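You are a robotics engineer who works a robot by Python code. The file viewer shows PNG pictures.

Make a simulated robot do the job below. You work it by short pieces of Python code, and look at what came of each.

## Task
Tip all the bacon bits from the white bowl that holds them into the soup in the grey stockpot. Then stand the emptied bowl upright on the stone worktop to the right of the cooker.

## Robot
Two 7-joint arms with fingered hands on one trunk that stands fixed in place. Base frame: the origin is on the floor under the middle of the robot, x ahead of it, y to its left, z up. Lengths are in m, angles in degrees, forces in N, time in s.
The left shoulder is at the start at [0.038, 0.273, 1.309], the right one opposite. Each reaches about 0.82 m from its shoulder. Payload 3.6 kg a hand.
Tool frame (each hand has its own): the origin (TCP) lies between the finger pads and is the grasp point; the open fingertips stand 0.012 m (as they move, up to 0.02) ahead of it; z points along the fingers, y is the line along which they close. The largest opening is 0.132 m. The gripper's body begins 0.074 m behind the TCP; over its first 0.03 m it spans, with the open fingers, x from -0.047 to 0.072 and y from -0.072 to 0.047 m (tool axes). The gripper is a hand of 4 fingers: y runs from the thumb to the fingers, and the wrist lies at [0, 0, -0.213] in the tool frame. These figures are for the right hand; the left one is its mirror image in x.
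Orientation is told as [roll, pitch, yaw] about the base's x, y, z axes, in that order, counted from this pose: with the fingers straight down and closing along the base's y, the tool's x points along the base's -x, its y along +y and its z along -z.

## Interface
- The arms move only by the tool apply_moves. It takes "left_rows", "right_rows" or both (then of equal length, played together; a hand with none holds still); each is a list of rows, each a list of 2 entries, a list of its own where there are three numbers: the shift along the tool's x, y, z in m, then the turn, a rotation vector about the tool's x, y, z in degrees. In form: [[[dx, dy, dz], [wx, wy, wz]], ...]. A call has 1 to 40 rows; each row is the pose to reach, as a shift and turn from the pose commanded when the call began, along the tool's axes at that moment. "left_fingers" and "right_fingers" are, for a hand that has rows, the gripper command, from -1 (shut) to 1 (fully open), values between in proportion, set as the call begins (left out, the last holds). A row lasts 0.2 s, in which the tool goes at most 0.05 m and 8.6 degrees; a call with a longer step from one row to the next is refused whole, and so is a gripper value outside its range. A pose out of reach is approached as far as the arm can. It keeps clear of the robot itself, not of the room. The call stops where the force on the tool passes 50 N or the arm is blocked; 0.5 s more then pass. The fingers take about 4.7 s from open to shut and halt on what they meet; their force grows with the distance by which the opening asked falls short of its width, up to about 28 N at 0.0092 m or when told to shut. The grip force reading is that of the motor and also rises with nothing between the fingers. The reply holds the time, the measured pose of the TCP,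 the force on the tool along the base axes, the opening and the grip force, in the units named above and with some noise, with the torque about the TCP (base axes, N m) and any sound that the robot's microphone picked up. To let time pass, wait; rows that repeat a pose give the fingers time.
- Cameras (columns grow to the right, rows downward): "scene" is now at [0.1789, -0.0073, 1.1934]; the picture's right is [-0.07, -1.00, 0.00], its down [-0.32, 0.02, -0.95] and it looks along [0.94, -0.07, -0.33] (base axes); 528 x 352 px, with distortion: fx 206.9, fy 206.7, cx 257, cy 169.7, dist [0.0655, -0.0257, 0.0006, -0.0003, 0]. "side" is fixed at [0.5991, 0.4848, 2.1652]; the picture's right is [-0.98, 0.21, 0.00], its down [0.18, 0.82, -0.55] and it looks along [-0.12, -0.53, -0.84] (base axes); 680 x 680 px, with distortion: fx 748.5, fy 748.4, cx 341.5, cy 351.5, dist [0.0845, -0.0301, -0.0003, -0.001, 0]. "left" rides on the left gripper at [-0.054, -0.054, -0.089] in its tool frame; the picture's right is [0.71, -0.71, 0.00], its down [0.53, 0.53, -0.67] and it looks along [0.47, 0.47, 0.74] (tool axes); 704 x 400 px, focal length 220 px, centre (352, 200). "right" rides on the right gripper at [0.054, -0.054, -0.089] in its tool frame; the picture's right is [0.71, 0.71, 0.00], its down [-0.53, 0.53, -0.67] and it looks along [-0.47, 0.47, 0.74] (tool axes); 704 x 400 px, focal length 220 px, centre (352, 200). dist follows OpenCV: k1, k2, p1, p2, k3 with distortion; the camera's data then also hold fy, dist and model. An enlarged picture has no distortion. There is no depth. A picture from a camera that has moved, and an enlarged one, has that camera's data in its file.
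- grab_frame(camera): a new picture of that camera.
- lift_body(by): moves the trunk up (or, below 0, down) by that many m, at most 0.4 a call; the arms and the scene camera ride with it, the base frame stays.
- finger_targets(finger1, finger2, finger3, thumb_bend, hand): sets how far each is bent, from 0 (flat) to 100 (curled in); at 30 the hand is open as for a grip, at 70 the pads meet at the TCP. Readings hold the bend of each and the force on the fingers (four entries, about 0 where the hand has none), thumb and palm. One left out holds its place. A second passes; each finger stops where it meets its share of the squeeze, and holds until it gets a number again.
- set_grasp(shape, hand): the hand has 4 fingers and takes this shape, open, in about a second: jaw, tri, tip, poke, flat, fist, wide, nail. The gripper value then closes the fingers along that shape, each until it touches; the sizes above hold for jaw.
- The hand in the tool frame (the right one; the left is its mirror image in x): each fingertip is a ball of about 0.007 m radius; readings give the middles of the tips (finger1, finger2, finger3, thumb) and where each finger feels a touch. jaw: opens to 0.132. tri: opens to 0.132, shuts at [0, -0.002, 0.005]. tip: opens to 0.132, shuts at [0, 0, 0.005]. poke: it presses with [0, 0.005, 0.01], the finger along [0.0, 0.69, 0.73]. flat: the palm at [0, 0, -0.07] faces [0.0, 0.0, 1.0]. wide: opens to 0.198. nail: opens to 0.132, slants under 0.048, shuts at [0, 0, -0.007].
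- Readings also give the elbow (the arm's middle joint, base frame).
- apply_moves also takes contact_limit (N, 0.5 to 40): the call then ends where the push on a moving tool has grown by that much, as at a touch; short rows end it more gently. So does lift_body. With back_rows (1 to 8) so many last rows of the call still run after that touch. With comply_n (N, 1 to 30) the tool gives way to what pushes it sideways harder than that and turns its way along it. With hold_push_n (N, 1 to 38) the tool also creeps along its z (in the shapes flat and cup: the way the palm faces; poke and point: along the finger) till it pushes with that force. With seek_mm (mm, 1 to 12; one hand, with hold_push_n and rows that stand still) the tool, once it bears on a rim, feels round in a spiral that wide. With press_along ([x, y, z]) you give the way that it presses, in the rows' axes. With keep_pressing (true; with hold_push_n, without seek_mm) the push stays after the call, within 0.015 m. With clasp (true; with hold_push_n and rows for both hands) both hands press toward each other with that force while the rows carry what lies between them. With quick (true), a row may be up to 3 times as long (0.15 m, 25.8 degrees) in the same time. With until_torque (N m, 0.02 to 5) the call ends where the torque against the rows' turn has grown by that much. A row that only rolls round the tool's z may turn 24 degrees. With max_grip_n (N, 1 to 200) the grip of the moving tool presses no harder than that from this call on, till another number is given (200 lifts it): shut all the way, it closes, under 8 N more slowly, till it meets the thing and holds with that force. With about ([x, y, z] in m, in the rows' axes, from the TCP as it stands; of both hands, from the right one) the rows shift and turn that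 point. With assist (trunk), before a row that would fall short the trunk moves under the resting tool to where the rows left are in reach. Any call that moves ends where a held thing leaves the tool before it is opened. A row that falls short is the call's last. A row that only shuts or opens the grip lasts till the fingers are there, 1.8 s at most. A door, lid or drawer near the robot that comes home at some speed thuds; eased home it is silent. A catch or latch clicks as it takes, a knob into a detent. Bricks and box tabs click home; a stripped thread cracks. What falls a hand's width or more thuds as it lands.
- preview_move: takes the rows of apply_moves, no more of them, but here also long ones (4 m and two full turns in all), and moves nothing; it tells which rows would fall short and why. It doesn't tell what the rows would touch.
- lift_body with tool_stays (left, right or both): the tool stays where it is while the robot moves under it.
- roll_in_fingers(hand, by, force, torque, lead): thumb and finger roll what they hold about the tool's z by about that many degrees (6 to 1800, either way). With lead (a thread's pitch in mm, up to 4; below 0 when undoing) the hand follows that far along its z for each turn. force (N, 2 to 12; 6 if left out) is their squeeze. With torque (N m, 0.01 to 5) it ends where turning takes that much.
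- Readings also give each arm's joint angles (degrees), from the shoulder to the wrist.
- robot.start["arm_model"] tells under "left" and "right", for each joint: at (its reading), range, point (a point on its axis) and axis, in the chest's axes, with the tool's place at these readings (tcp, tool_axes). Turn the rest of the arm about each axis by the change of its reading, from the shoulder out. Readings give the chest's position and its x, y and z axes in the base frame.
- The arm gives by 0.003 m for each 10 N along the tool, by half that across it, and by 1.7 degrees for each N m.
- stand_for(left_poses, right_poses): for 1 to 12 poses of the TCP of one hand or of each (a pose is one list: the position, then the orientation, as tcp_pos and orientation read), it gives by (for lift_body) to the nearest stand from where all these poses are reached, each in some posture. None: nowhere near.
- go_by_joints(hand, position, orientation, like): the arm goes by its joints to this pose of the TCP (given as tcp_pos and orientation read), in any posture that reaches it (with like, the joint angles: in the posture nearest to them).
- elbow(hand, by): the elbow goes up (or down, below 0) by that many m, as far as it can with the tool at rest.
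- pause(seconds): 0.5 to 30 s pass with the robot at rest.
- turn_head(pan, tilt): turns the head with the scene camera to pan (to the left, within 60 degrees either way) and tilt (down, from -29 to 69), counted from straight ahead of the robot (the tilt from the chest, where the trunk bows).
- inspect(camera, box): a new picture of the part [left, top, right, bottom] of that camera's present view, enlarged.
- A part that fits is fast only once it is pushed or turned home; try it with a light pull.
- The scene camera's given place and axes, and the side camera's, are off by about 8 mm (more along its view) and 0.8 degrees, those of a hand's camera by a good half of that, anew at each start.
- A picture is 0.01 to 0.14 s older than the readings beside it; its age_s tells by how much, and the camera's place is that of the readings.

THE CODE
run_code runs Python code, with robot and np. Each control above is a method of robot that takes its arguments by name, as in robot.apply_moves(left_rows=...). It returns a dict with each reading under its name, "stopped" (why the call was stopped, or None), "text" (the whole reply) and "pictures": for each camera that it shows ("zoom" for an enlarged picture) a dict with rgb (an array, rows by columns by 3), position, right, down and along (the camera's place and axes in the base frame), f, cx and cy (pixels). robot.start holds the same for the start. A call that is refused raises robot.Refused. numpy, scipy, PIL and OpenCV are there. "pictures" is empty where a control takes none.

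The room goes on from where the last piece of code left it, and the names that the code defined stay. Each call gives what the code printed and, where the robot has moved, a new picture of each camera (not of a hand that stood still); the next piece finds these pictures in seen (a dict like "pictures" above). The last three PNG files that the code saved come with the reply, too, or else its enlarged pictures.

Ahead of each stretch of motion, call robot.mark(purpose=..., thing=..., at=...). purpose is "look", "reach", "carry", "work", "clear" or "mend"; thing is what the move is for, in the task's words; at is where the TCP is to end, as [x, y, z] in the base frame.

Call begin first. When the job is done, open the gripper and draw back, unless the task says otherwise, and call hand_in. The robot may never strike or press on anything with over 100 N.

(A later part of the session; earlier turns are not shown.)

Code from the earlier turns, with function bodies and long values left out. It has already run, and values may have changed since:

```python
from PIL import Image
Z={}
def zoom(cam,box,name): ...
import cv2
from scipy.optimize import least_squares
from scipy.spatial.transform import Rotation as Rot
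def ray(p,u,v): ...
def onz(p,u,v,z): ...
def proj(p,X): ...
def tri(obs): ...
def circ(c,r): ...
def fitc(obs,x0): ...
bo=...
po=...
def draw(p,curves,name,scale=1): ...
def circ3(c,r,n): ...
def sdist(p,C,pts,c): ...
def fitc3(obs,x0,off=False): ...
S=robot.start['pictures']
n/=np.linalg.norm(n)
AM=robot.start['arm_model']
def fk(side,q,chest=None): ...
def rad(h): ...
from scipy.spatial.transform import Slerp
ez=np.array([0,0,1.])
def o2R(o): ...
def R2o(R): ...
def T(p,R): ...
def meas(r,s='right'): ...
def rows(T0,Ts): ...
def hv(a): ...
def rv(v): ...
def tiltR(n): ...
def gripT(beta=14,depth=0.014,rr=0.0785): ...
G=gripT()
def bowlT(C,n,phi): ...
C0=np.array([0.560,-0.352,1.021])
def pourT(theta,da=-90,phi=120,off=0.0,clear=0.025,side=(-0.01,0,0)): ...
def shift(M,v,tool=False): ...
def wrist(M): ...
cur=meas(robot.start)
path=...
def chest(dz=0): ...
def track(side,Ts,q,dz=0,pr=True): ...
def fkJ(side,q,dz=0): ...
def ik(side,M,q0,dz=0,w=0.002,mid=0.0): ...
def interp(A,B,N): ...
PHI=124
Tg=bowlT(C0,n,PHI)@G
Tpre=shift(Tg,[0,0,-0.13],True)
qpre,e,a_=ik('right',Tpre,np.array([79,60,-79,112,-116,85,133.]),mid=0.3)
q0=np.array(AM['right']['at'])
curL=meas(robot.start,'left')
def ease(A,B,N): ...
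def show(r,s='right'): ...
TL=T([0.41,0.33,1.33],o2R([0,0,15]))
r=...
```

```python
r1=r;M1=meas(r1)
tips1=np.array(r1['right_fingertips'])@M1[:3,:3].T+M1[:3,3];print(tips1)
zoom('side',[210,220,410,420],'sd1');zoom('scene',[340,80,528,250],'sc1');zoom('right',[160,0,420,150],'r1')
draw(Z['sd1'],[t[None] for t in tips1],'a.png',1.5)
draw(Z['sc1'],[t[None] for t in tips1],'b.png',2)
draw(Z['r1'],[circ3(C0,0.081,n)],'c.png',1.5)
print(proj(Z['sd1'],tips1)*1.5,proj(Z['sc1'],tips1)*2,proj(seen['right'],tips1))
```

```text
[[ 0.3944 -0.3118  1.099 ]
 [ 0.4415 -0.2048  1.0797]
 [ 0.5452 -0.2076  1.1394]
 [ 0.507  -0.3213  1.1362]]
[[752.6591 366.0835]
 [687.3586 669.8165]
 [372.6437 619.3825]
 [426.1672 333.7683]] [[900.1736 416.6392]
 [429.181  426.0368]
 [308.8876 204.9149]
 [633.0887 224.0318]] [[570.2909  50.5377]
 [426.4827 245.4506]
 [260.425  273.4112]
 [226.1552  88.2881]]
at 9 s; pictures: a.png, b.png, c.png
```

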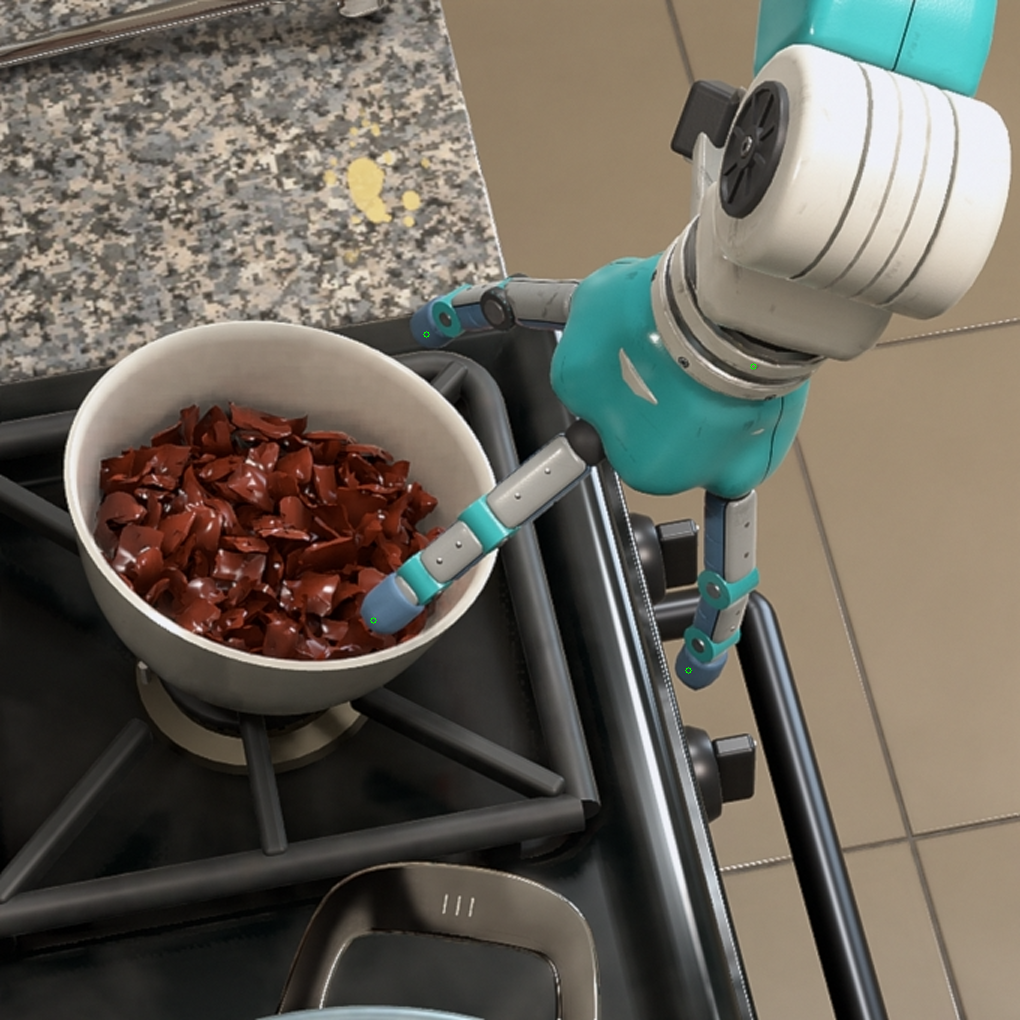

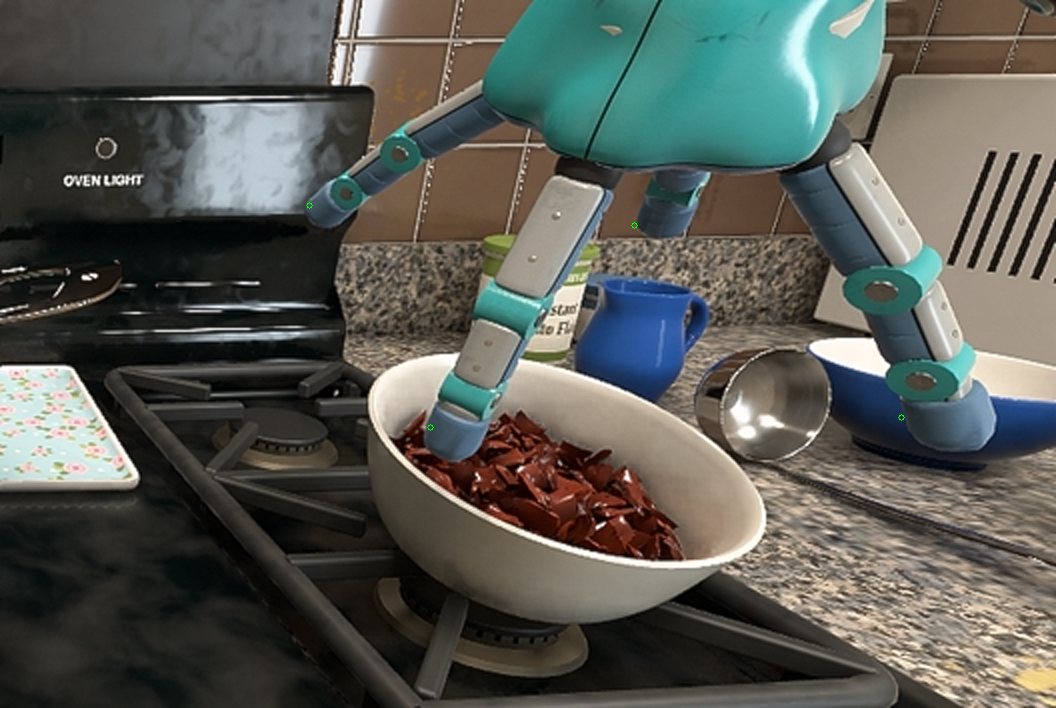

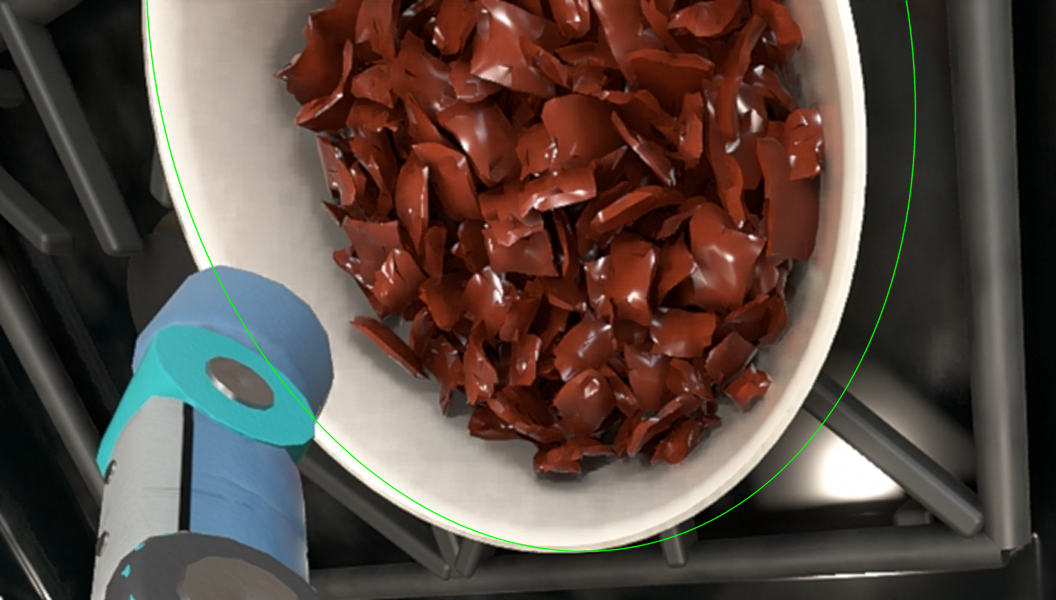

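```python
def corr(p,e):
    A=np.stack([p['right'],p['down'],p['along']],1);A2=A@rv(e[3:6])
    q=dict(p);q['position']=np.array(p['position'])+A@(e[:3]/1000);q['right'],q['down'],q['along']=A2.T;return q
def s_(pts,k): return [((u+.5)/k-.5,(v+.5)/k-.5) for u,v in pts]
def tipsof(r,s): M=meas(r,s);return np.array(r[s+'_fingertips'])@M[:3,:3].T+M[:3,3]
t0=tipsof(robot.start,'right');tl0=tipsof(robot.start,'left')
known=[('side',Z['sd1'],tips1[1:],s_([(697,669),(384,612),(431,328)],1.5)),
('scene',Z['sc1'],tips1,s_([(950,418),(453,437),(326,211),(664,219)],2)),
('side',Z['sd_hand'],t0,[(551,387),(388,573),(96,452),(265,276)]),
('side',Z['sd_bowl'],tl0[:2],[(411,513),(645,640)]),
('right',S['right'],t0,[(470,85),(417,240),(278,241),(217,85)])]
rim1=s_([(142,5),(148,100),(168,190),(198,265),(325,448),(400,507),(480,541),(570,553),(660,535),(740,488),(805,405),(848,290),(867,170),(864,80),(852,5)],1.5)
bobs=[('side',)+bo[0],('right',)+bo[1],('scene',)+bo[2],('right',Z['r1'],rim1)]
pobs=[('side',)+po[0],('scene',)+po[1]]
free=[[('side',Z['sd_bowl'],380,125),('right',Z['r_top'],660/1.5,193/1.5),('scene',Z['sc_bowl'],520,275)],
[('side',Z['sd_bowl'],528,540),('right',Z['r_bowl'],566,175),('scene',Z['sc_bowl'],186,293),('right',Z['r1'],1015/1.5,553/1.5)],
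[('side',Z['sd_top'],422,410),('right',Z['r_top'],535/1.5,68/1.5)]]
def cdist(p,c,r_,nn,pts):
    # distance (mm) between each ray and the circle
    Cc=circ3(c,r_,nn);out=[]
    q=proj(p,Cc);dep=(Cc-p['position'])@p['along']
    for pt in pts:
        i=np.argmin(((q[:-1]-pt)**2).sum(1));t=q[i+1]-q[i-1 if i>0 else -2];t/=np.linalg.norm(t)
        d=np.array(pt)-q[i];out.append((t[0]*d[1]-t[1]*d[0])/p['f']*dep[i]*1000)
    return np.array(out)
def unpack(x): return dict(scene=x[0:6],side=x[6:12],right=x[12:18]),x[18:24],x[24:28],x[28:].reshape(-1,3)
def resBA(x):
    E,B,P,F=unpack(x);out=[]
    for k,s in (('scene',1),('side',1),('right',0.6)): out+=list(E[k]/(s*np.array([5,5,8,.5,.5,.5])))
    for k,p,X,uv in known:
        q=corr(p,E[k]);dep=(X-q['position'])@q['along'];out+=list(((proj(q,X)-uv)/q['f']*dep[:,None]*1000/2).ravel())
    for k,p,pts in bobs: out+=list(cdist(corr(p,E[k]),B[:3]/1000,B[3]/1000,[B[4]/100,B[5]/100,1],pts)/0.7)
    for k,p,pts in pobs: out+=list(cdist(corr(p,E[k]),P[:3]/1000,P[3]/1000,ez,pts)/1.0)
    for X,ob in zip(F/1000,free):
        for k,p,u,v in ob:
            q=corr(p,E[k]);out+=list((proj(q,X)[0]-[u,v])/q['f']*((X-q['position'])@q['along'])*1000/3.5)
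    return np.array(out)
x0=np.concatenate([np.zeros(18),[560,-352,1021,81,-28,0],[596,46,1124,130],[500,-578,918,473,-245,935,480,-678,943]])
def numjac(f,x,h=0.02):
    return np.stack([(f(x+h*e)-f(x-h*e))/(2*h) for e in np.eye(len(x))],1)
sol=least_squares(resBA,x0,jac=lambda x:numjac(resBA,x),max_nfev=25)
E,B,P,F=unpack(sol.x);print(E,B,P,F,sol.cost,len(sol.fun));print(sol.fun.round(1))
print(np.sqrt(np.diag(np.linalg.inv(sol.jac.T@sol.jac)))[18:31])
```

```text
{'scene': array([ 3.1081, -3.5995, 13.4315, -0.1617, -0.4198,  0.2118]), 'side': array([ 4.9543,  2.1591, -7.8252, -0.0027, -0.3171, -0.2913]), 'right': array([ 3.9553,  2.7628, -4.6317,  0.1843,  0.1922,  0.2654])} [ 564.7573 -351.0214 1017.9219   81.5097  -27.5386    0.6096] [ 598.7549   51.3043 1117.6673  130.9778] [[ 505.0238 -578.0403  911.6611]
 [ 474.4888 -240.1881  937.5916]
 [ 482.6915 -684.2678  931.7321]] 27.42368965109366 149
[ 0.6 -0.7  1.7 -0.3 -0.8  0.4  1.   0.4 -1.  -0.  -0.6 -0.6  1.3  0.9 -1.   0.6  0.6  0.9 -0.5 -0.9 -0.5 -0.1  0.9  0.1  1.5  1.2  0.2 -0.2 -0.3
 -1.6  0.3  0.5 -1.   0.4  0.1  0.1  0.6 -0.4  0.1  0.5  0.9 -0.3  0.2  0.4 -1.8  1.2 -0.1 -0.1 -0.9 -0.2  0.5  0.8  0.1 -0.1 -0.8  0.1  0.2 -1.
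  0.2 -0.8 -0.2  0.8 -1.2 -0.4  0.5 -0.4  0.7  1.2  0.1  0.5 -0.5  0.3  0.1  1.2  0.9  0.5 -0.1 -0.7  0.   0.5 -0.2  0.4  0.4 -0.   0.4  0.6 -0.2
 -0.2  0.5 -0.1 -0.3  0.3 -0.2 -0.7 -0.1  0.1 -0.6 -0.5  0.2 -0.1  0.   0.4  1.2  0.1 -1.3 -0.9 -0.8 -0.6  0.   0.2  0.3  0.3  0.  -0.6 -0.3 -0.1
  0.   0.6 -0.1 -0.8 -0.1  1.3  0.4  0.1 -0.6 -0.1  0.4  0.1  0.1  0.7  0.1 -0.4  0.3 -0.   0.4  0.5  0.2 -0.2 -0.2  0.1  0.4  0.   0.3  0.1 -0.1
  0.   0.  -0.   0. ]
[0.8501 0.7503 0.929  0.2164 0.47   0.4208 1.188  1.1309 1.385  0.4413 2.4333 3.0353 4.0054]
at 9 s; pictures: none, as the robot has not moved
```

```python
C0=B[:3]/1000;n=np.array([B[4]/100,B[5]/100,1]);n/=np.linalg.norm(n);POT=P[:3]/1000
G=gripT(beta=13.5,depth=0.015,rr=0.0795)
Tg=bowlT(C0,n,PHI)@G;print(Tg[:3,3],R2o(Tg[:3,:3]))
robot.mark(purpose='reach',thing='white bowl with the bacon bits',at=Tg[:3,3].tolist())
r=robot.apply_moves(right_rows=rows(Tpre,ease(Tpre,Tg,14)),right_fingers=-0.55);show(r)
cmd=Tg
print(np.linalg.inv(Tg)@meas(r))
zoom('scene',[340,120,500,260],'sc2');zoom('right',[200,60,500,300],'r2');zoom('side',[210,250,370,410],'sd2')
draw(corr(Z['sc2'],E['scene']),[circ3(C0,0.0815,n)],'a.png',2)
draw(corr(Z['r2'],E['right']),[circ3(C0,0.0815,n)],'b.png',1.5)
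draw(corr(Z['sd2'],E['side']),[circ3(C0,0.0815,n)],'c.png',1)
```

```text
[ 0.5277 -0.2881  0.9922] [-22.5371 -12.5224  34.9935]
stopped: None t 12.1
   right_tcp_pos [0.5285, -0.2881, 0.9928]
   right_orientation [-22.6, -12.6, 34.9]
   right_ft_force [-0.3, 0.0, 0.9]
   right_ft_torque [0.02, -0.01, -0.06]
   right_grip_width 0.03
   right_finger_force 0.2
   right_shape tip
   right_bend [9.0, 61.0, 8.0, 61.0]
   right_finger forces [0.1, 0.0, 0.0, 0.1, 0.0, 0.1]
   right_fingertips [[0.0918, -0.0002, -0.0062], [0.0003, 0.0204, 0.0057], [-0.0933, -0.0002, -0.0057], [0.0001, -0.0226, 0.0041]]
   right_joint angles [77.4, 58.0, -89.8, 103.3, -120.5, 70.4, 128.4]
   right_elbow [0.2937, -0.4668, 1.2924]
   right joints allow a turn about the tool's z of [80.0, -320.0]
   chest position [0.0023, 0.0007, 1.2745]
[[ 1.     -0.002  -0.0006 -0.0008]
 [ 0.002   1.     -0.0015 -0.0006]
 [ 0.0006  0.0015  1.     -0.0002]
 [ 0.      0.      0.      1.    ]]
at 12 s; pictures: scene, right, side, a.png, b.png, c.png
```

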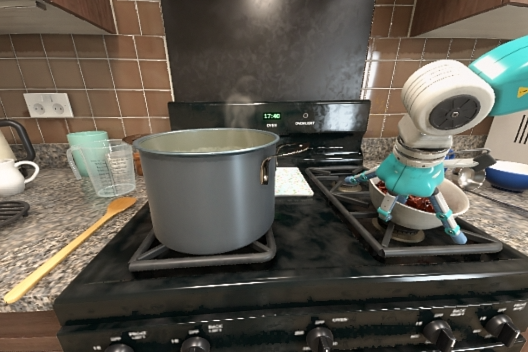

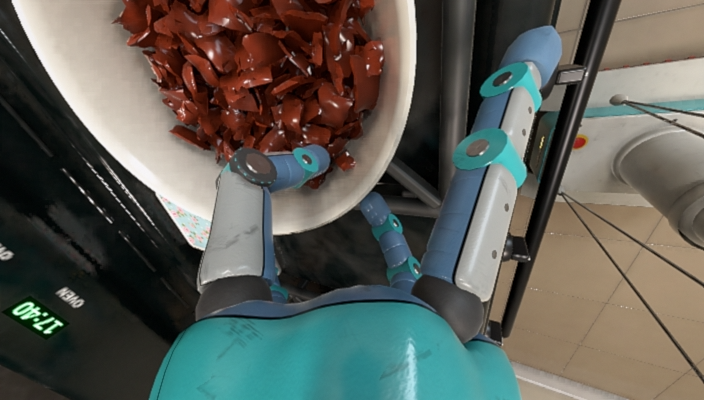

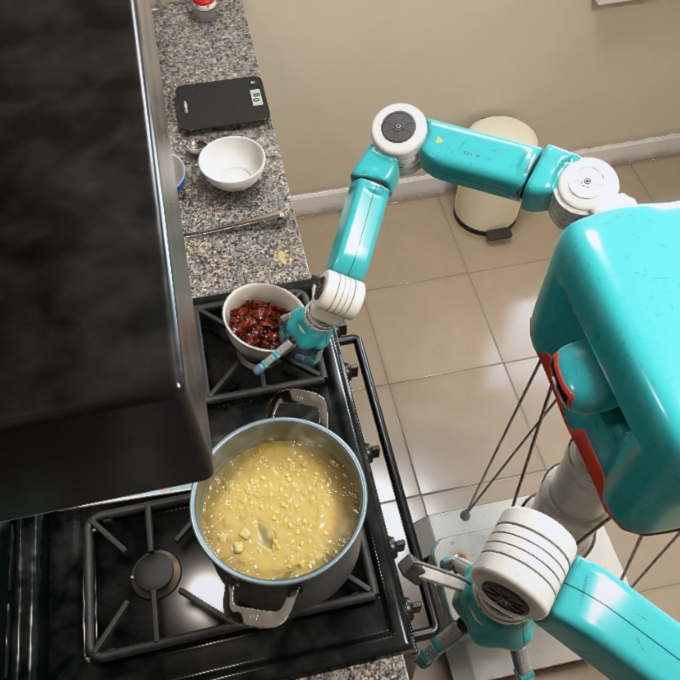

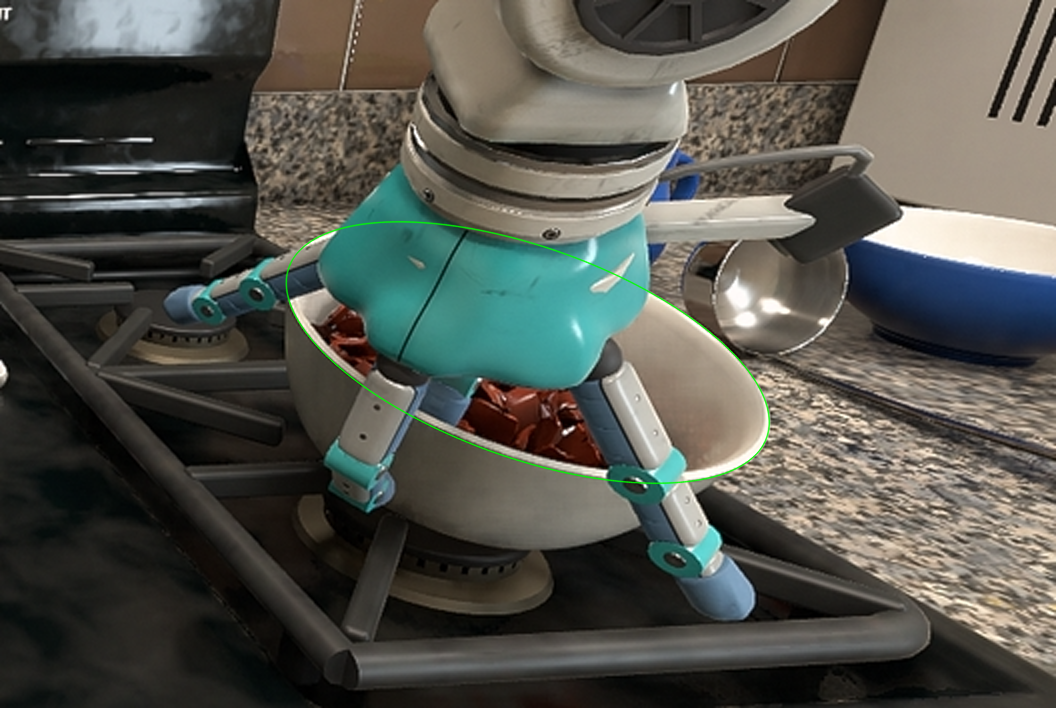

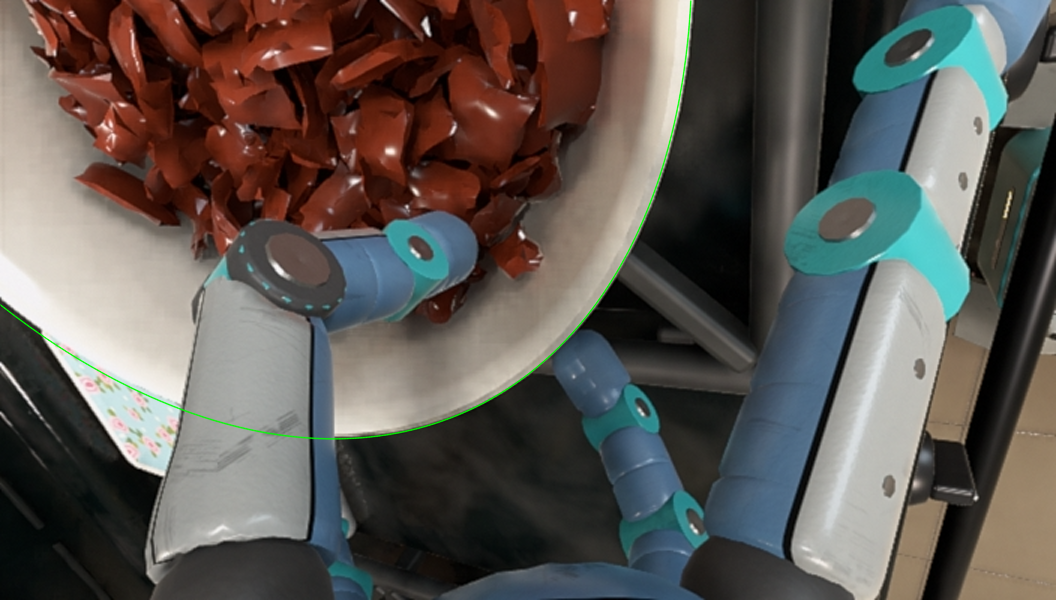

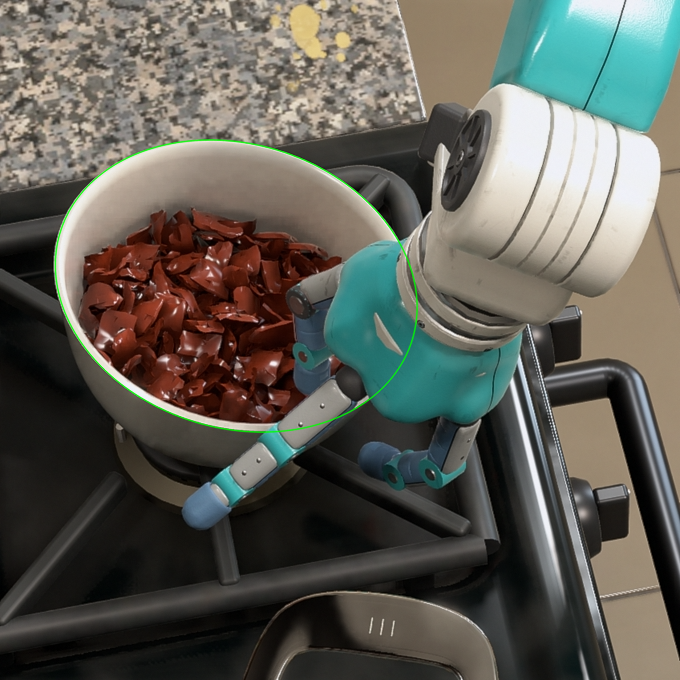

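```python
r2=r;M2=meas(r2);Mi=np.linalg.inv(M2)
q=corr(Z['r2'],E['right'])
for nm,(u,v),xx in (('f2 distal',(641,408),0.008),('f2 mid',(694,522),0.009),('f2 tip',(582,358),0.0),('th distal',(420,247),0.008),('th mid',(298,262),0.009),('th tip',(443,245),0)):
    o,d=ray(q,u/1.5,v/1.5);o=Mi[:3,:3]@o+Mi[:3,3];d=Mi[:3,:3]@d
    print(nm,o+d*(xx-o[0])/d[0])
```

```text
f2 distal [ 0.008   0.0355 -0.0069]
f2 mid [ 0.009   0.046  -0.0331]
f2 tip [-0.      0.0251  0.0089]
th distal [ 0.008  -0.0295 -0.0095]
th mid [ 0.009  -0.0458 -0.0333]
th tip [ 0.     -0.0208  0.0107]
at 12 s; pictures: none, as the robot has not moved
```

```python
zoom('right',[400,0,620,220],'r3')
Image.fromarray(cv2.resize(Z['r3']['rgb'],None,fx=1.5,fy=1.5,interpolation=cv2.INTER_CUBIC)).save('a.png')
def onplane(q,u,v,ax,val,Mi):
    o,d=ray(q,u,v);o=Mi[:3,:3]@o+Mi[:3,3];d=Mi[:3,:3]@d
    return o+d*(val-o[ax])/d[ax]
q=corr(seen['right'],E['right'])
for nm,uv,yy in (('f1 distal',(502,78),-0.008),('f1 mid',(477,147),-0.009),('f1 tip',(538,48),0),('f1 base',(447,310),0)): print(nm,onplane(q,*uv,1,yy,Mi))
q=corr(Z['sc2'],E['scene'])
for nm,uv,yy in (('f1 distal',(675,559),0.008),('f1 mid',(634,485),0.009),('f1 tip',(727,594),0),('f1 base',(598,362),0),('f3 distal',(208,309),0.008),('f3 mid',(256,292),0.009),('f3 tip',(181,304),0)): print('scene',nm,onplane(q,uv[0]/2,uv[1]/2,1,yy,Mi))
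q=corr(S['right'],E['right']);Mi0=np.linalg.inv(meas(robot.start))
for nm,uv,yy in (('f1 distal',(464,97),-0.008),('f1 mid',(467,150),-0.009),('f1 tip',(470,85),0)): print('open',nm,onplane(q,*uv,1,yy,Mi0))
q=corr(Z['sd_hand'],E['side'])
for nm,uv,yy in (('f3 distal',(116,414),0.008),('f3 mid',(152,335),0.009),('f3 tip',(96,452),0),('f3 base',(228,208),0),('f1 distal',(550,354),0.008),('f1 mid',(531,283),0.009),('f1 tip',(551,387),0)): print('open side',nm,onplane(q,*uv,1,yy,Mi0))
```

```text
f1 distal [ 0.079  -0.008  -0.0213]
f1 mid [ 0.0621 -0.009  -0.043 ]
f1 tip [ 0.0949  0.     -0.0068]
f1 base [ 0.0372  0.     -0.0745]
scene f1 distal [ 0.0804  0.008  -0.0206]
scene f1 mid [ 0.0625  0.009  -0.0428]
scene f1 tip [ 0.0952  0.     -0.0084]
scene f1 base [ 0.039   0.     -0.0739]
scene f3 distal [-0.0781  0.008  -0.0204]
scene f3 mid [-0.0605  0.009  -0.0431]
scene f3 tip [-0.0941  0.     -0.0058]
open f1 distal [ 0.0679 -0.008  -0.0156]
open f1 mid [ 0.0587 -0.009  -0.0416]
open f1 tip [0.0744 0.     0.0035]
open side f3 distal [-0.0699  0.008  -0.0149]
open side f3 mid [-0.0601  0.009  -0.0421]
open side f3 tip [-0.0737  0.      0.0045]
open side f3 base [-0.0364  0.     -0.0752]
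open side f1 distal [ 0.0677  0.008  -0.0146]
open side f1 mid [ 0.0576  0.009  -0.042 ]
open side f1 tip [0.0731 0.     0.0043]
at 12 s; pictures: a.png
```

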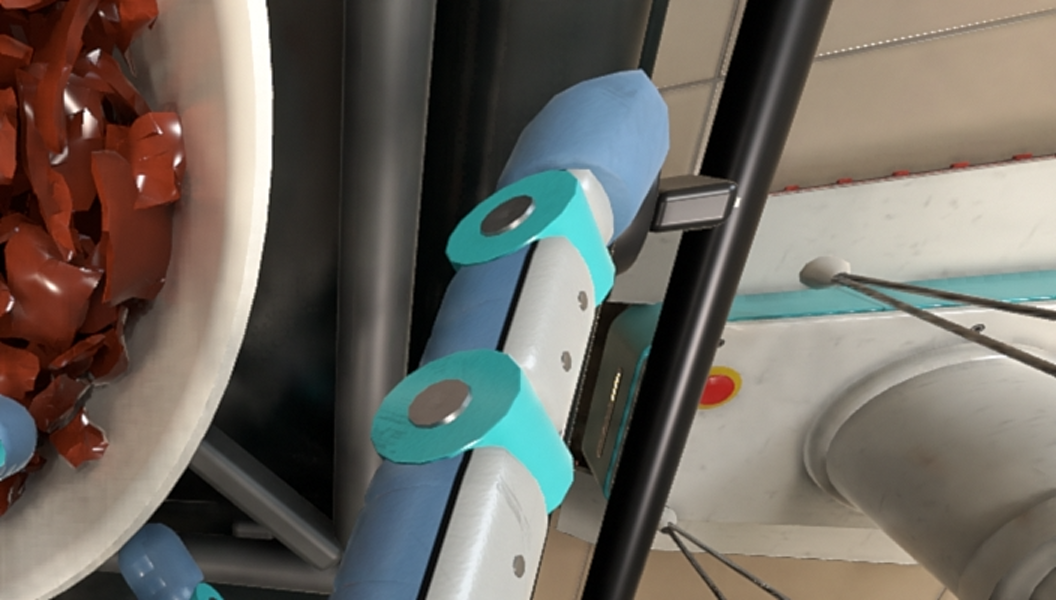

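```python
robot.mark(purpose='reach',thing='white bowl with the bacon bits',at=Tg[:3,3].tolist())
r=robot.apply_moves(right_rows=[[[0,0,0],[0,0,0]]],right_fingers=-1);show(r)
print([l for l in r['text'].split('\n') if not l.startswith(('left','right_'))])
zoom('right',[200,60,500,300],'r2');zoom('scene',[340,120,500,260],'sc2')
draw(corr(Z['sc2'],E['scene']),[circ3(C0,0.0815,n)],'a.png',2)
draw(corr(Z['r2'],E['right']),[circ3(C0,0.0815,n)],'b.png',1.5)
```

```text
stopped: None t 13.8
   right_tcp_pos [0.5287, -0.2903, 0.9919]
   right_orientation [-22.6, -12.6, 34.9]
   right_ft_force [1.4, -2.4, -0.5]
   right_mean force [0.14, -0.54, 0.3]
   right_ft_torque [0.02, 0.0, -0.01]
   right_grip_width 0.0016
   right_finger_force 28.7
   right_shape tip
   right_bend [11.0, 72.0, 11.0, 69.0]
   right_finger forces [0.1, 21.4, 0.0, 0.0, 24.2, 0.0]
   right_fingertips [[0.0898, 0.0007, -0.0032], [-0.0007, 0.004, 0.0038], [-0.0896, 0.0, -0.0037], [-0.0003, -0.0079, 0.0048]]
   right_touch [None, [0.0, 0.0003, 0.0028], None, [0.0003, -0.0039, 0.0052]]
   right_joint angles [77.4, 58.0, -89.9, 103.2, -120.6, 70.4, 128.4]
   right_elbow [0.2937, -0.4668, 1.2924]
   right joints allow a turn about the tool's z of [80.0, -320.0]
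   chest position [0.0027, 0.0004, 1.2745]
['time_s: 13.8', "right joints allow a turn about the tool's z of: [80.0, -320.0]", 'trunk travel left (down, up): [-0.555, 0.121]', 'chest position: [0.0027, 0.0004, 1.2745]', 'chest axes: [[1.0, 0.0, -0.0051], [0.0, 1.0, 0.0003], [0.0051, -0.0003, 1.0]]', 'head pan, tilt: [-4.0, 18.9]']
at 14 s; pictures: scene, right, side, a.png, b.png
```

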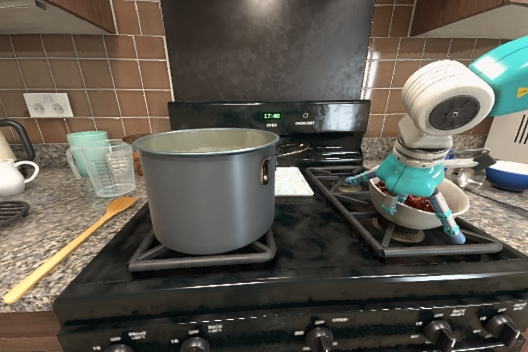

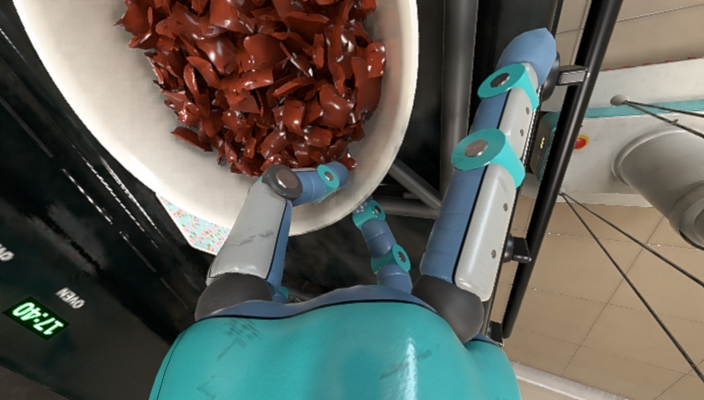

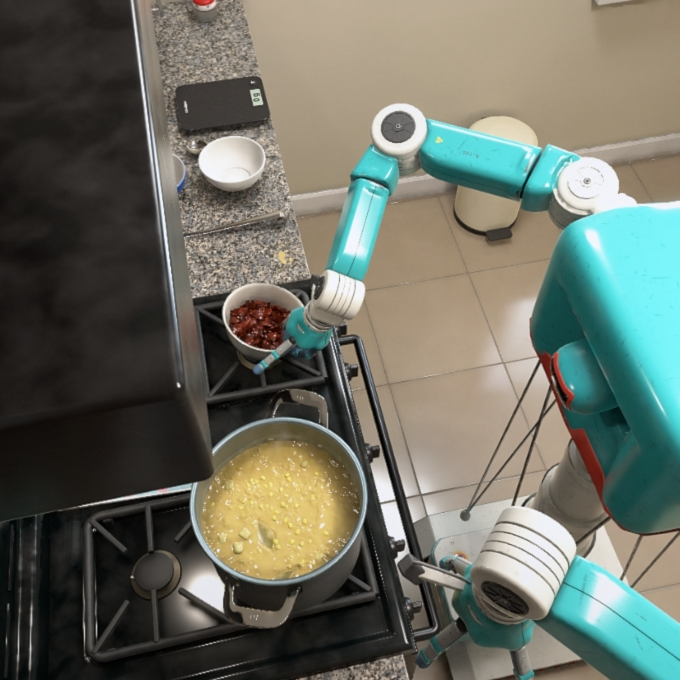

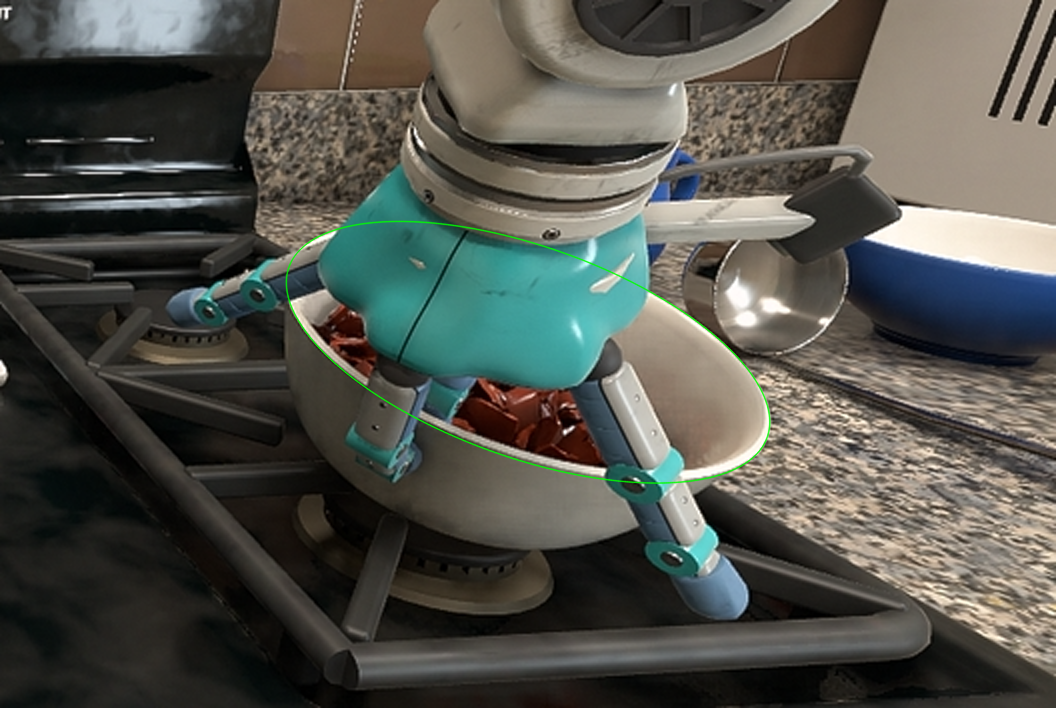

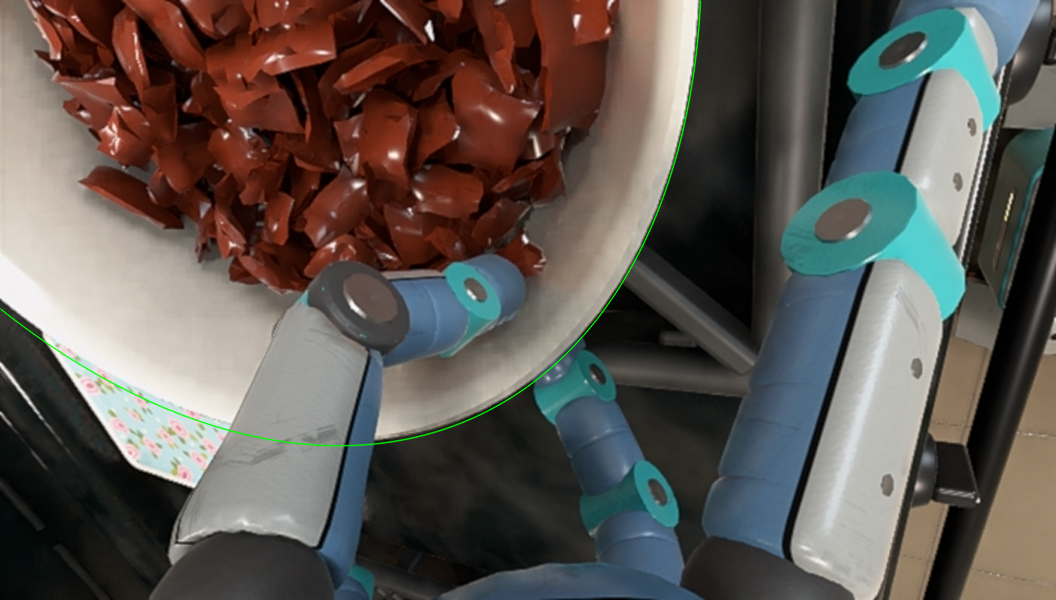

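```python
r=robot.finger_targets(finger1=66,finger3=66,hand='right');show(r)
print([l for l in r['text'].split('\n') if not l.startswith(('left','right_'))])
zoom('right',[200,60,500,300],'r2');zoom('scene',[340,120,500,260],'sc2')
draw(corr(Z['sc2'],E['scene']),[circ3(C0,0.0815,n)],'a.png',2)
draw(corr(Z['r2'],E['right']),[circ3(C0,0.0815,n)],'b.png',1.5)
```

```text
stopped: None t 15.0
   right_tcp_pos [0.5288, -0.2904, 0.9919]
   right_orientation [-22.5, -12.8, 34.9]
   right_ft_force [1.2, -2.2, 0.2]
   right_mean force [1.76, -2.16, 0.3]
   right_ft_torque [-0.01, -0.05, -0.02]
   right_grip_width 0.0241
   right_finger_force 26.0
   right_shape fingers
   right_bend [50.0, 72.0, 50.0, 68.0]
   right_finger forces [0.0, 24.4, 0.0, 0.0, 26.9, 0.1]
   right_fingertips [[0.0389, -0.0004, 0.0109], [-0.0007, 0.004, 0.0038], [-0.0378, 0.0004, 0.0106], [0.0007, -0.007, 0.0041]]
   right_touch [None, [0.0003, -0.0005, 0.0027], None, [-0.0006, -0.0047, 0.0052]]
   right_joint angles [77.4, 58.0, -89.9, 103.2, -120.6, 70.4, 128.4]
   right_elbow [0.2937, -0.4668, 1.2924]
   chest position [0.0027, 0.0005, 1.2745]
['time_s: 15.0', 'trunk travel left (down, up): [-0.555, 0.121]', 'chest position: [0.0027, 0.0005, 1.2745]', 'chest axes: [[1.0, 0.0, -0.0051], [0.0, 1.0, 0.0003], [0.0051, -0.0003, 1.0]]', 'head pan, tilt: [-4.0, 18.9]']
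at 15 s; pictures: scene, right, side, a.png, b.png
```

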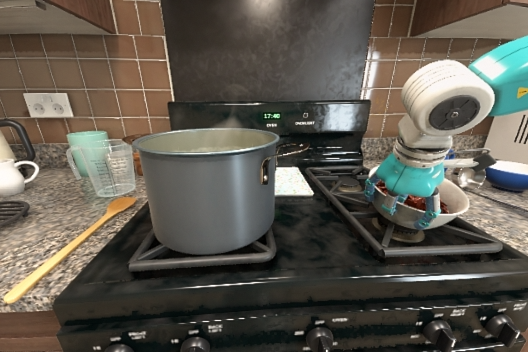

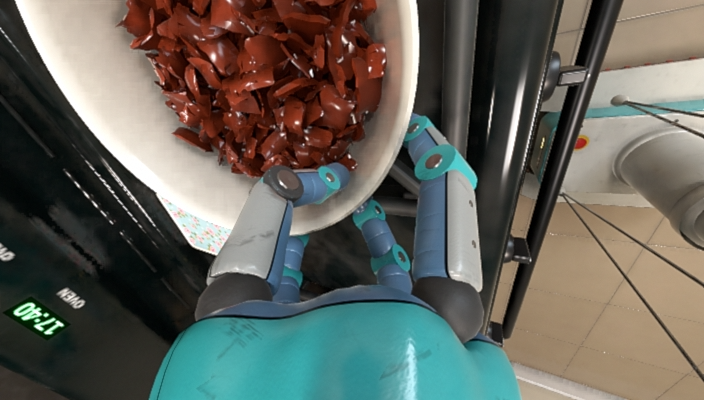

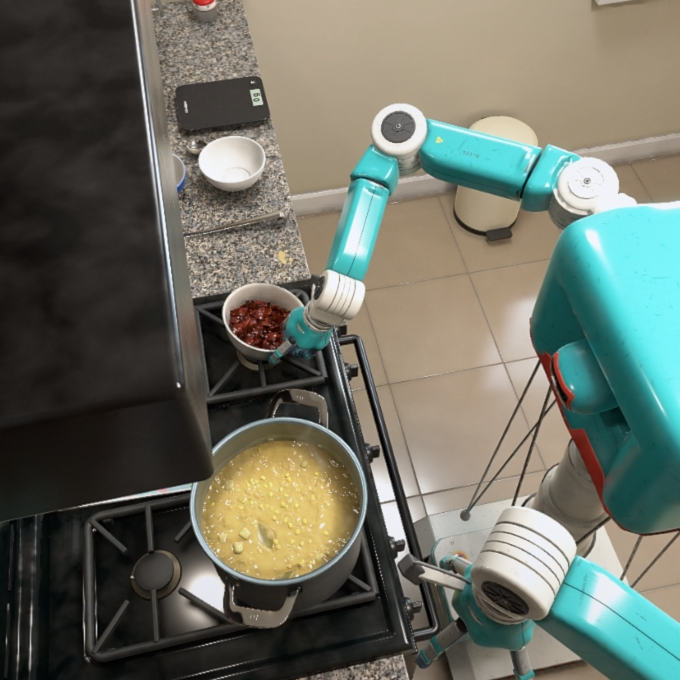

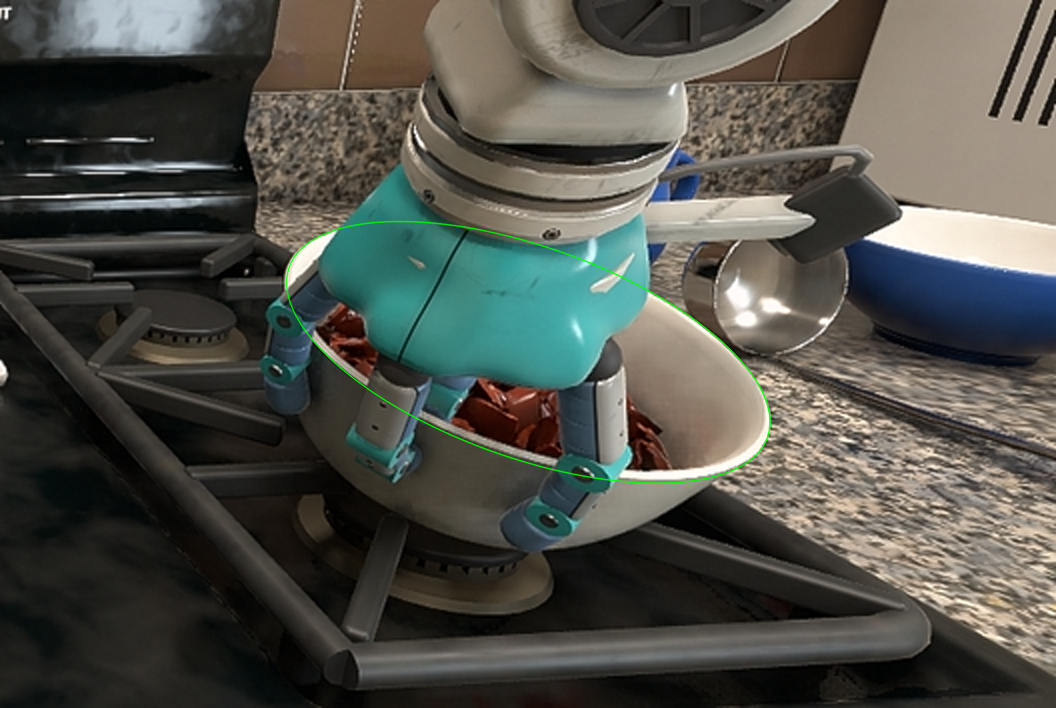

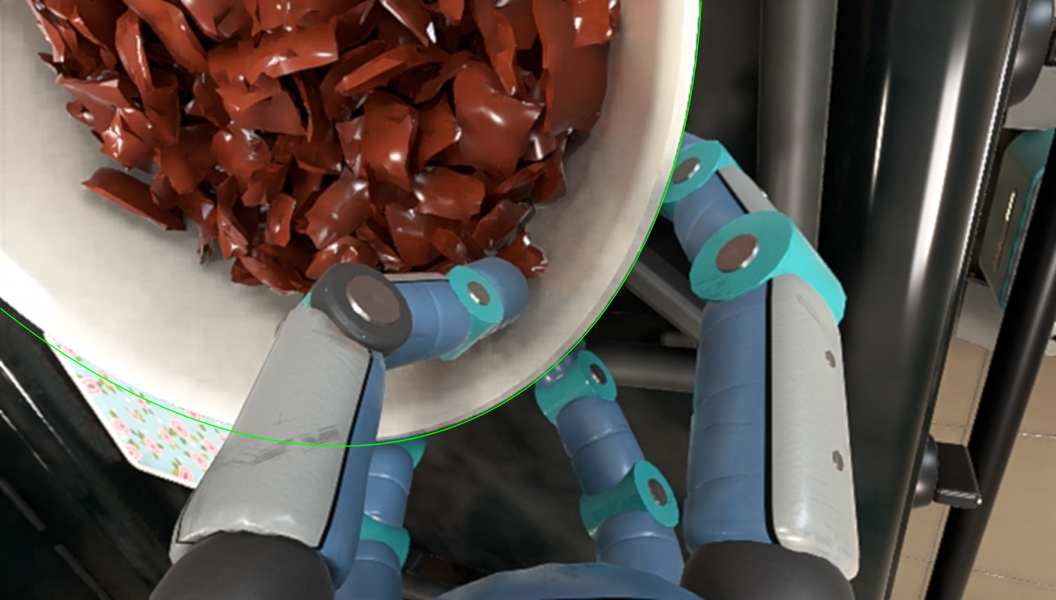

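```python
r=robot.pause(seconds=0.5);show(r)
```

```text
stopped: None t 15.6
   right_tcp_pos [0.5287, -0.2904, 0.992]
   right_orientation [-22.5, -12.8, 34.9]
   right_ft_force [1.6, -2.3, -0.2]
   right_mean force [1.53, -2.08, 0.0]
   right_ft_torque [-0.01, -0.05, -0.05]
   right_grip_width 0.0191
   right_finger_force 25.8
   right_shape fingers
   right_bend [52.0, 72.0, 53.0, 68.0]
   right_finger forces [0.2, 24.3, 0.0, 0.0, 27.0, 0.0]
   right_fingertips [[0.0335, 0.0004, 0.0106], [-0.0007, 0.004, 0.0038], [-0.0333, -0.0003, 0.0104], [0.0007, -0.007, 0.0041]]
   right_touch [None, [0.0008, -0.0005, 0.0029], None, [-0.0007, -0.0041, 0.0046]]
   right_joint angles [77.4, 58.0, -89.9, 103.2, -120.6, 70.4, 128.4]
   right_elbow [0.2937, -0.4668, 1.2924]
   chest position [0.0026, 0.0005, 1.2745]
at 16 s; pictures: scene, right, side
```

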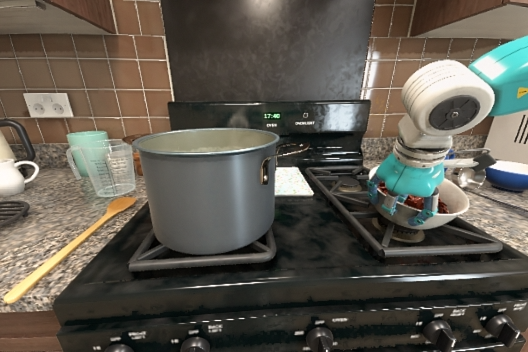

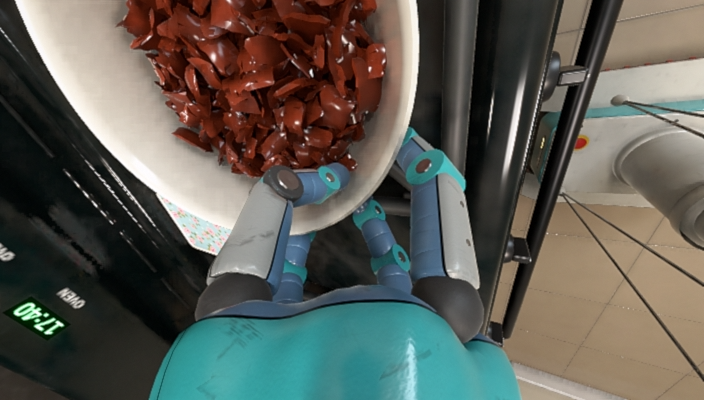

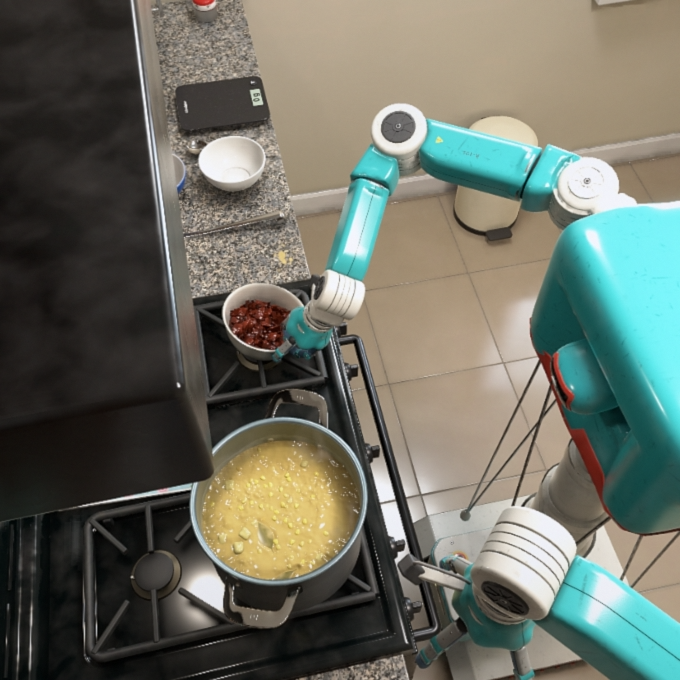

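```python
r=robot.pause(seconds=1.8);show(r)
zoom('scene',[360,160,460,250],'sc2')
```

```text
stopped: None t 17.4
   right_tcp_pos [0.5287, -0.2903, 0.992]
   right_orientation [-22.5, -12.8, 34.9]
   right_ft_force [1.9, -1.8, -1.0]
   right_mean force [1.43, -1.88, -0.01]
   right_ft_torque [0.01, -0.01, -0.03]
   right_grip_width 0.019
   right_finger_force 26.4
   right_shape fingers
   right_bend [52.0, 72.0, 53.0, 68.0]
   right_finger forces [0.2, 24.2, 0.0, 0.0, 27.0, 0.0]
   right_fingertips [[0.0335, 0.0004, 0.0106], [-0.0007, 0.004, 0.0038], [-0.0333, -0.0003, 0.0104], [0.0007, -0.007, 0.0041]]
   right_touch [None, [0.0005, -0.0005, 0.0034], None, [0.0001, -0.0037, 0.0045]]
   right_joint angles [77.4, 58.0, -89.9, 103.2, -120.6, 70.4, 128.4]
   right_elbow [0.2937, -0.4668, 1.2924]
   chest position [0.0026, 0.0005, 1.2745]
at 17 s; pictures: scene, side, 046_zoom.png
```

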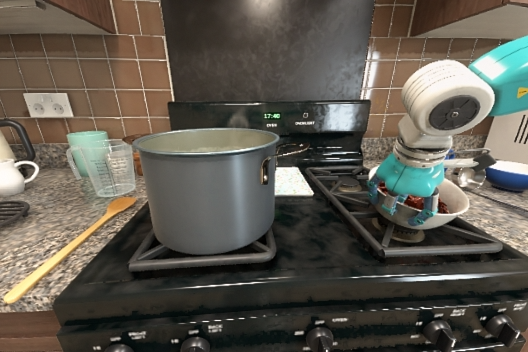

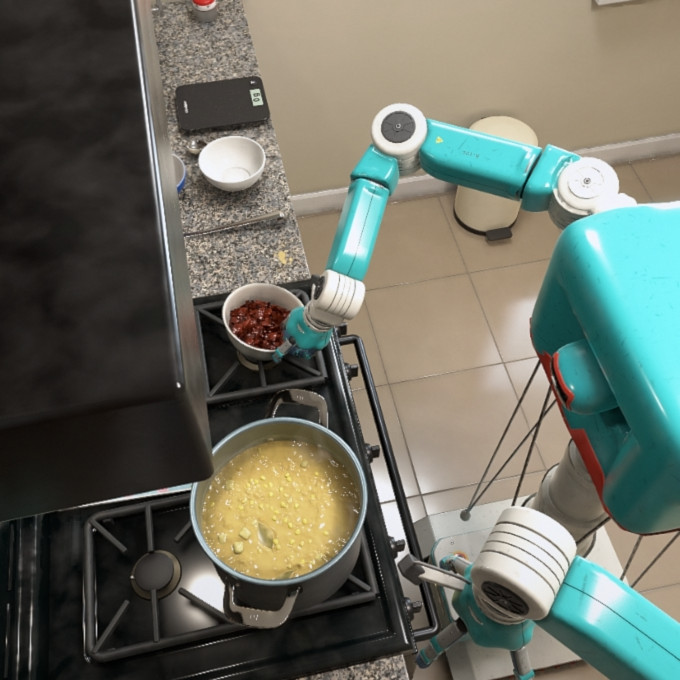

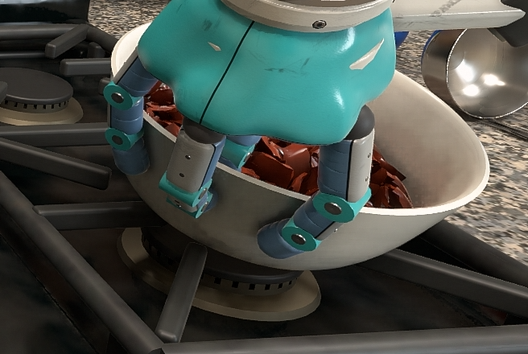

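```python
r=robot.finger_targets(finger1=68,finger3=68,hand='right');show(r)
print([l for l in r['text'].split('\n') if not l.startswith(('left','right_'))])
zoom('scene',[360,160,480,250],'sc2')
draw(corr(Z['sc2'],E['scene']),[circ3(C0,0.0815,n)],'a.png',2)
```

```text
stopped: None t 18.2
   right_tcp_pos [0.5275, -0.2895, 0.9922]
   right_orientation [-22.6, -12.8, 34.9]
   right_ft_force [0.5, -2.3, 0.3]
   right_mean force [1.41, -2.01, 0.28]
   right_ft_torque [0.01, -0.05, -0.02]
   right_grip_width 0.0084
   right_finger_force 34.8
   right_shape fingers
   right_bend [59.0, 72.0, 58.0, 68.0]
   right_finger forces [8.0, 21.1, 7.4, 0.0, 33.6, 0.0]
   right_fingertips [[0.022, -0.0009, 0.008], [-0.0006, 0.0019, 0.003], [-0.0237, -0.0002, 0.0092], [0.0007, -0.0082, 0.0052]]
   right_touch [[0.0215, -0.0041, 0.0079], [0.0003, -0.0004, 0.0029], [-0.0226, -0.0039, 0.0091], [-0.0001, -0.0047, 0.005]]
   right_joint angles [77.4, 58.0, -89.8, 103.3, -120.6, 70.4, 128.5]
   right_elbow [0.2937, -0.4668, 1.2924]
   chest position [0.0025, 0.0007, 1.2745]
['time_s: 18.2', 'trunk travel left (down, up): [-0.555, 0.121]', 'chest position: [0.0025, 0.0007, 1.2745]', 'chest axes: [[1.0, 0.0001, -0.005], [-0.0001, 1.0, 0.0001], [0.005, -0.0001, 1.0]]', 'head pan, tilt: [-4.0, 18.9]']
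at 18 s; pictures: scene, right, side, a.png
```

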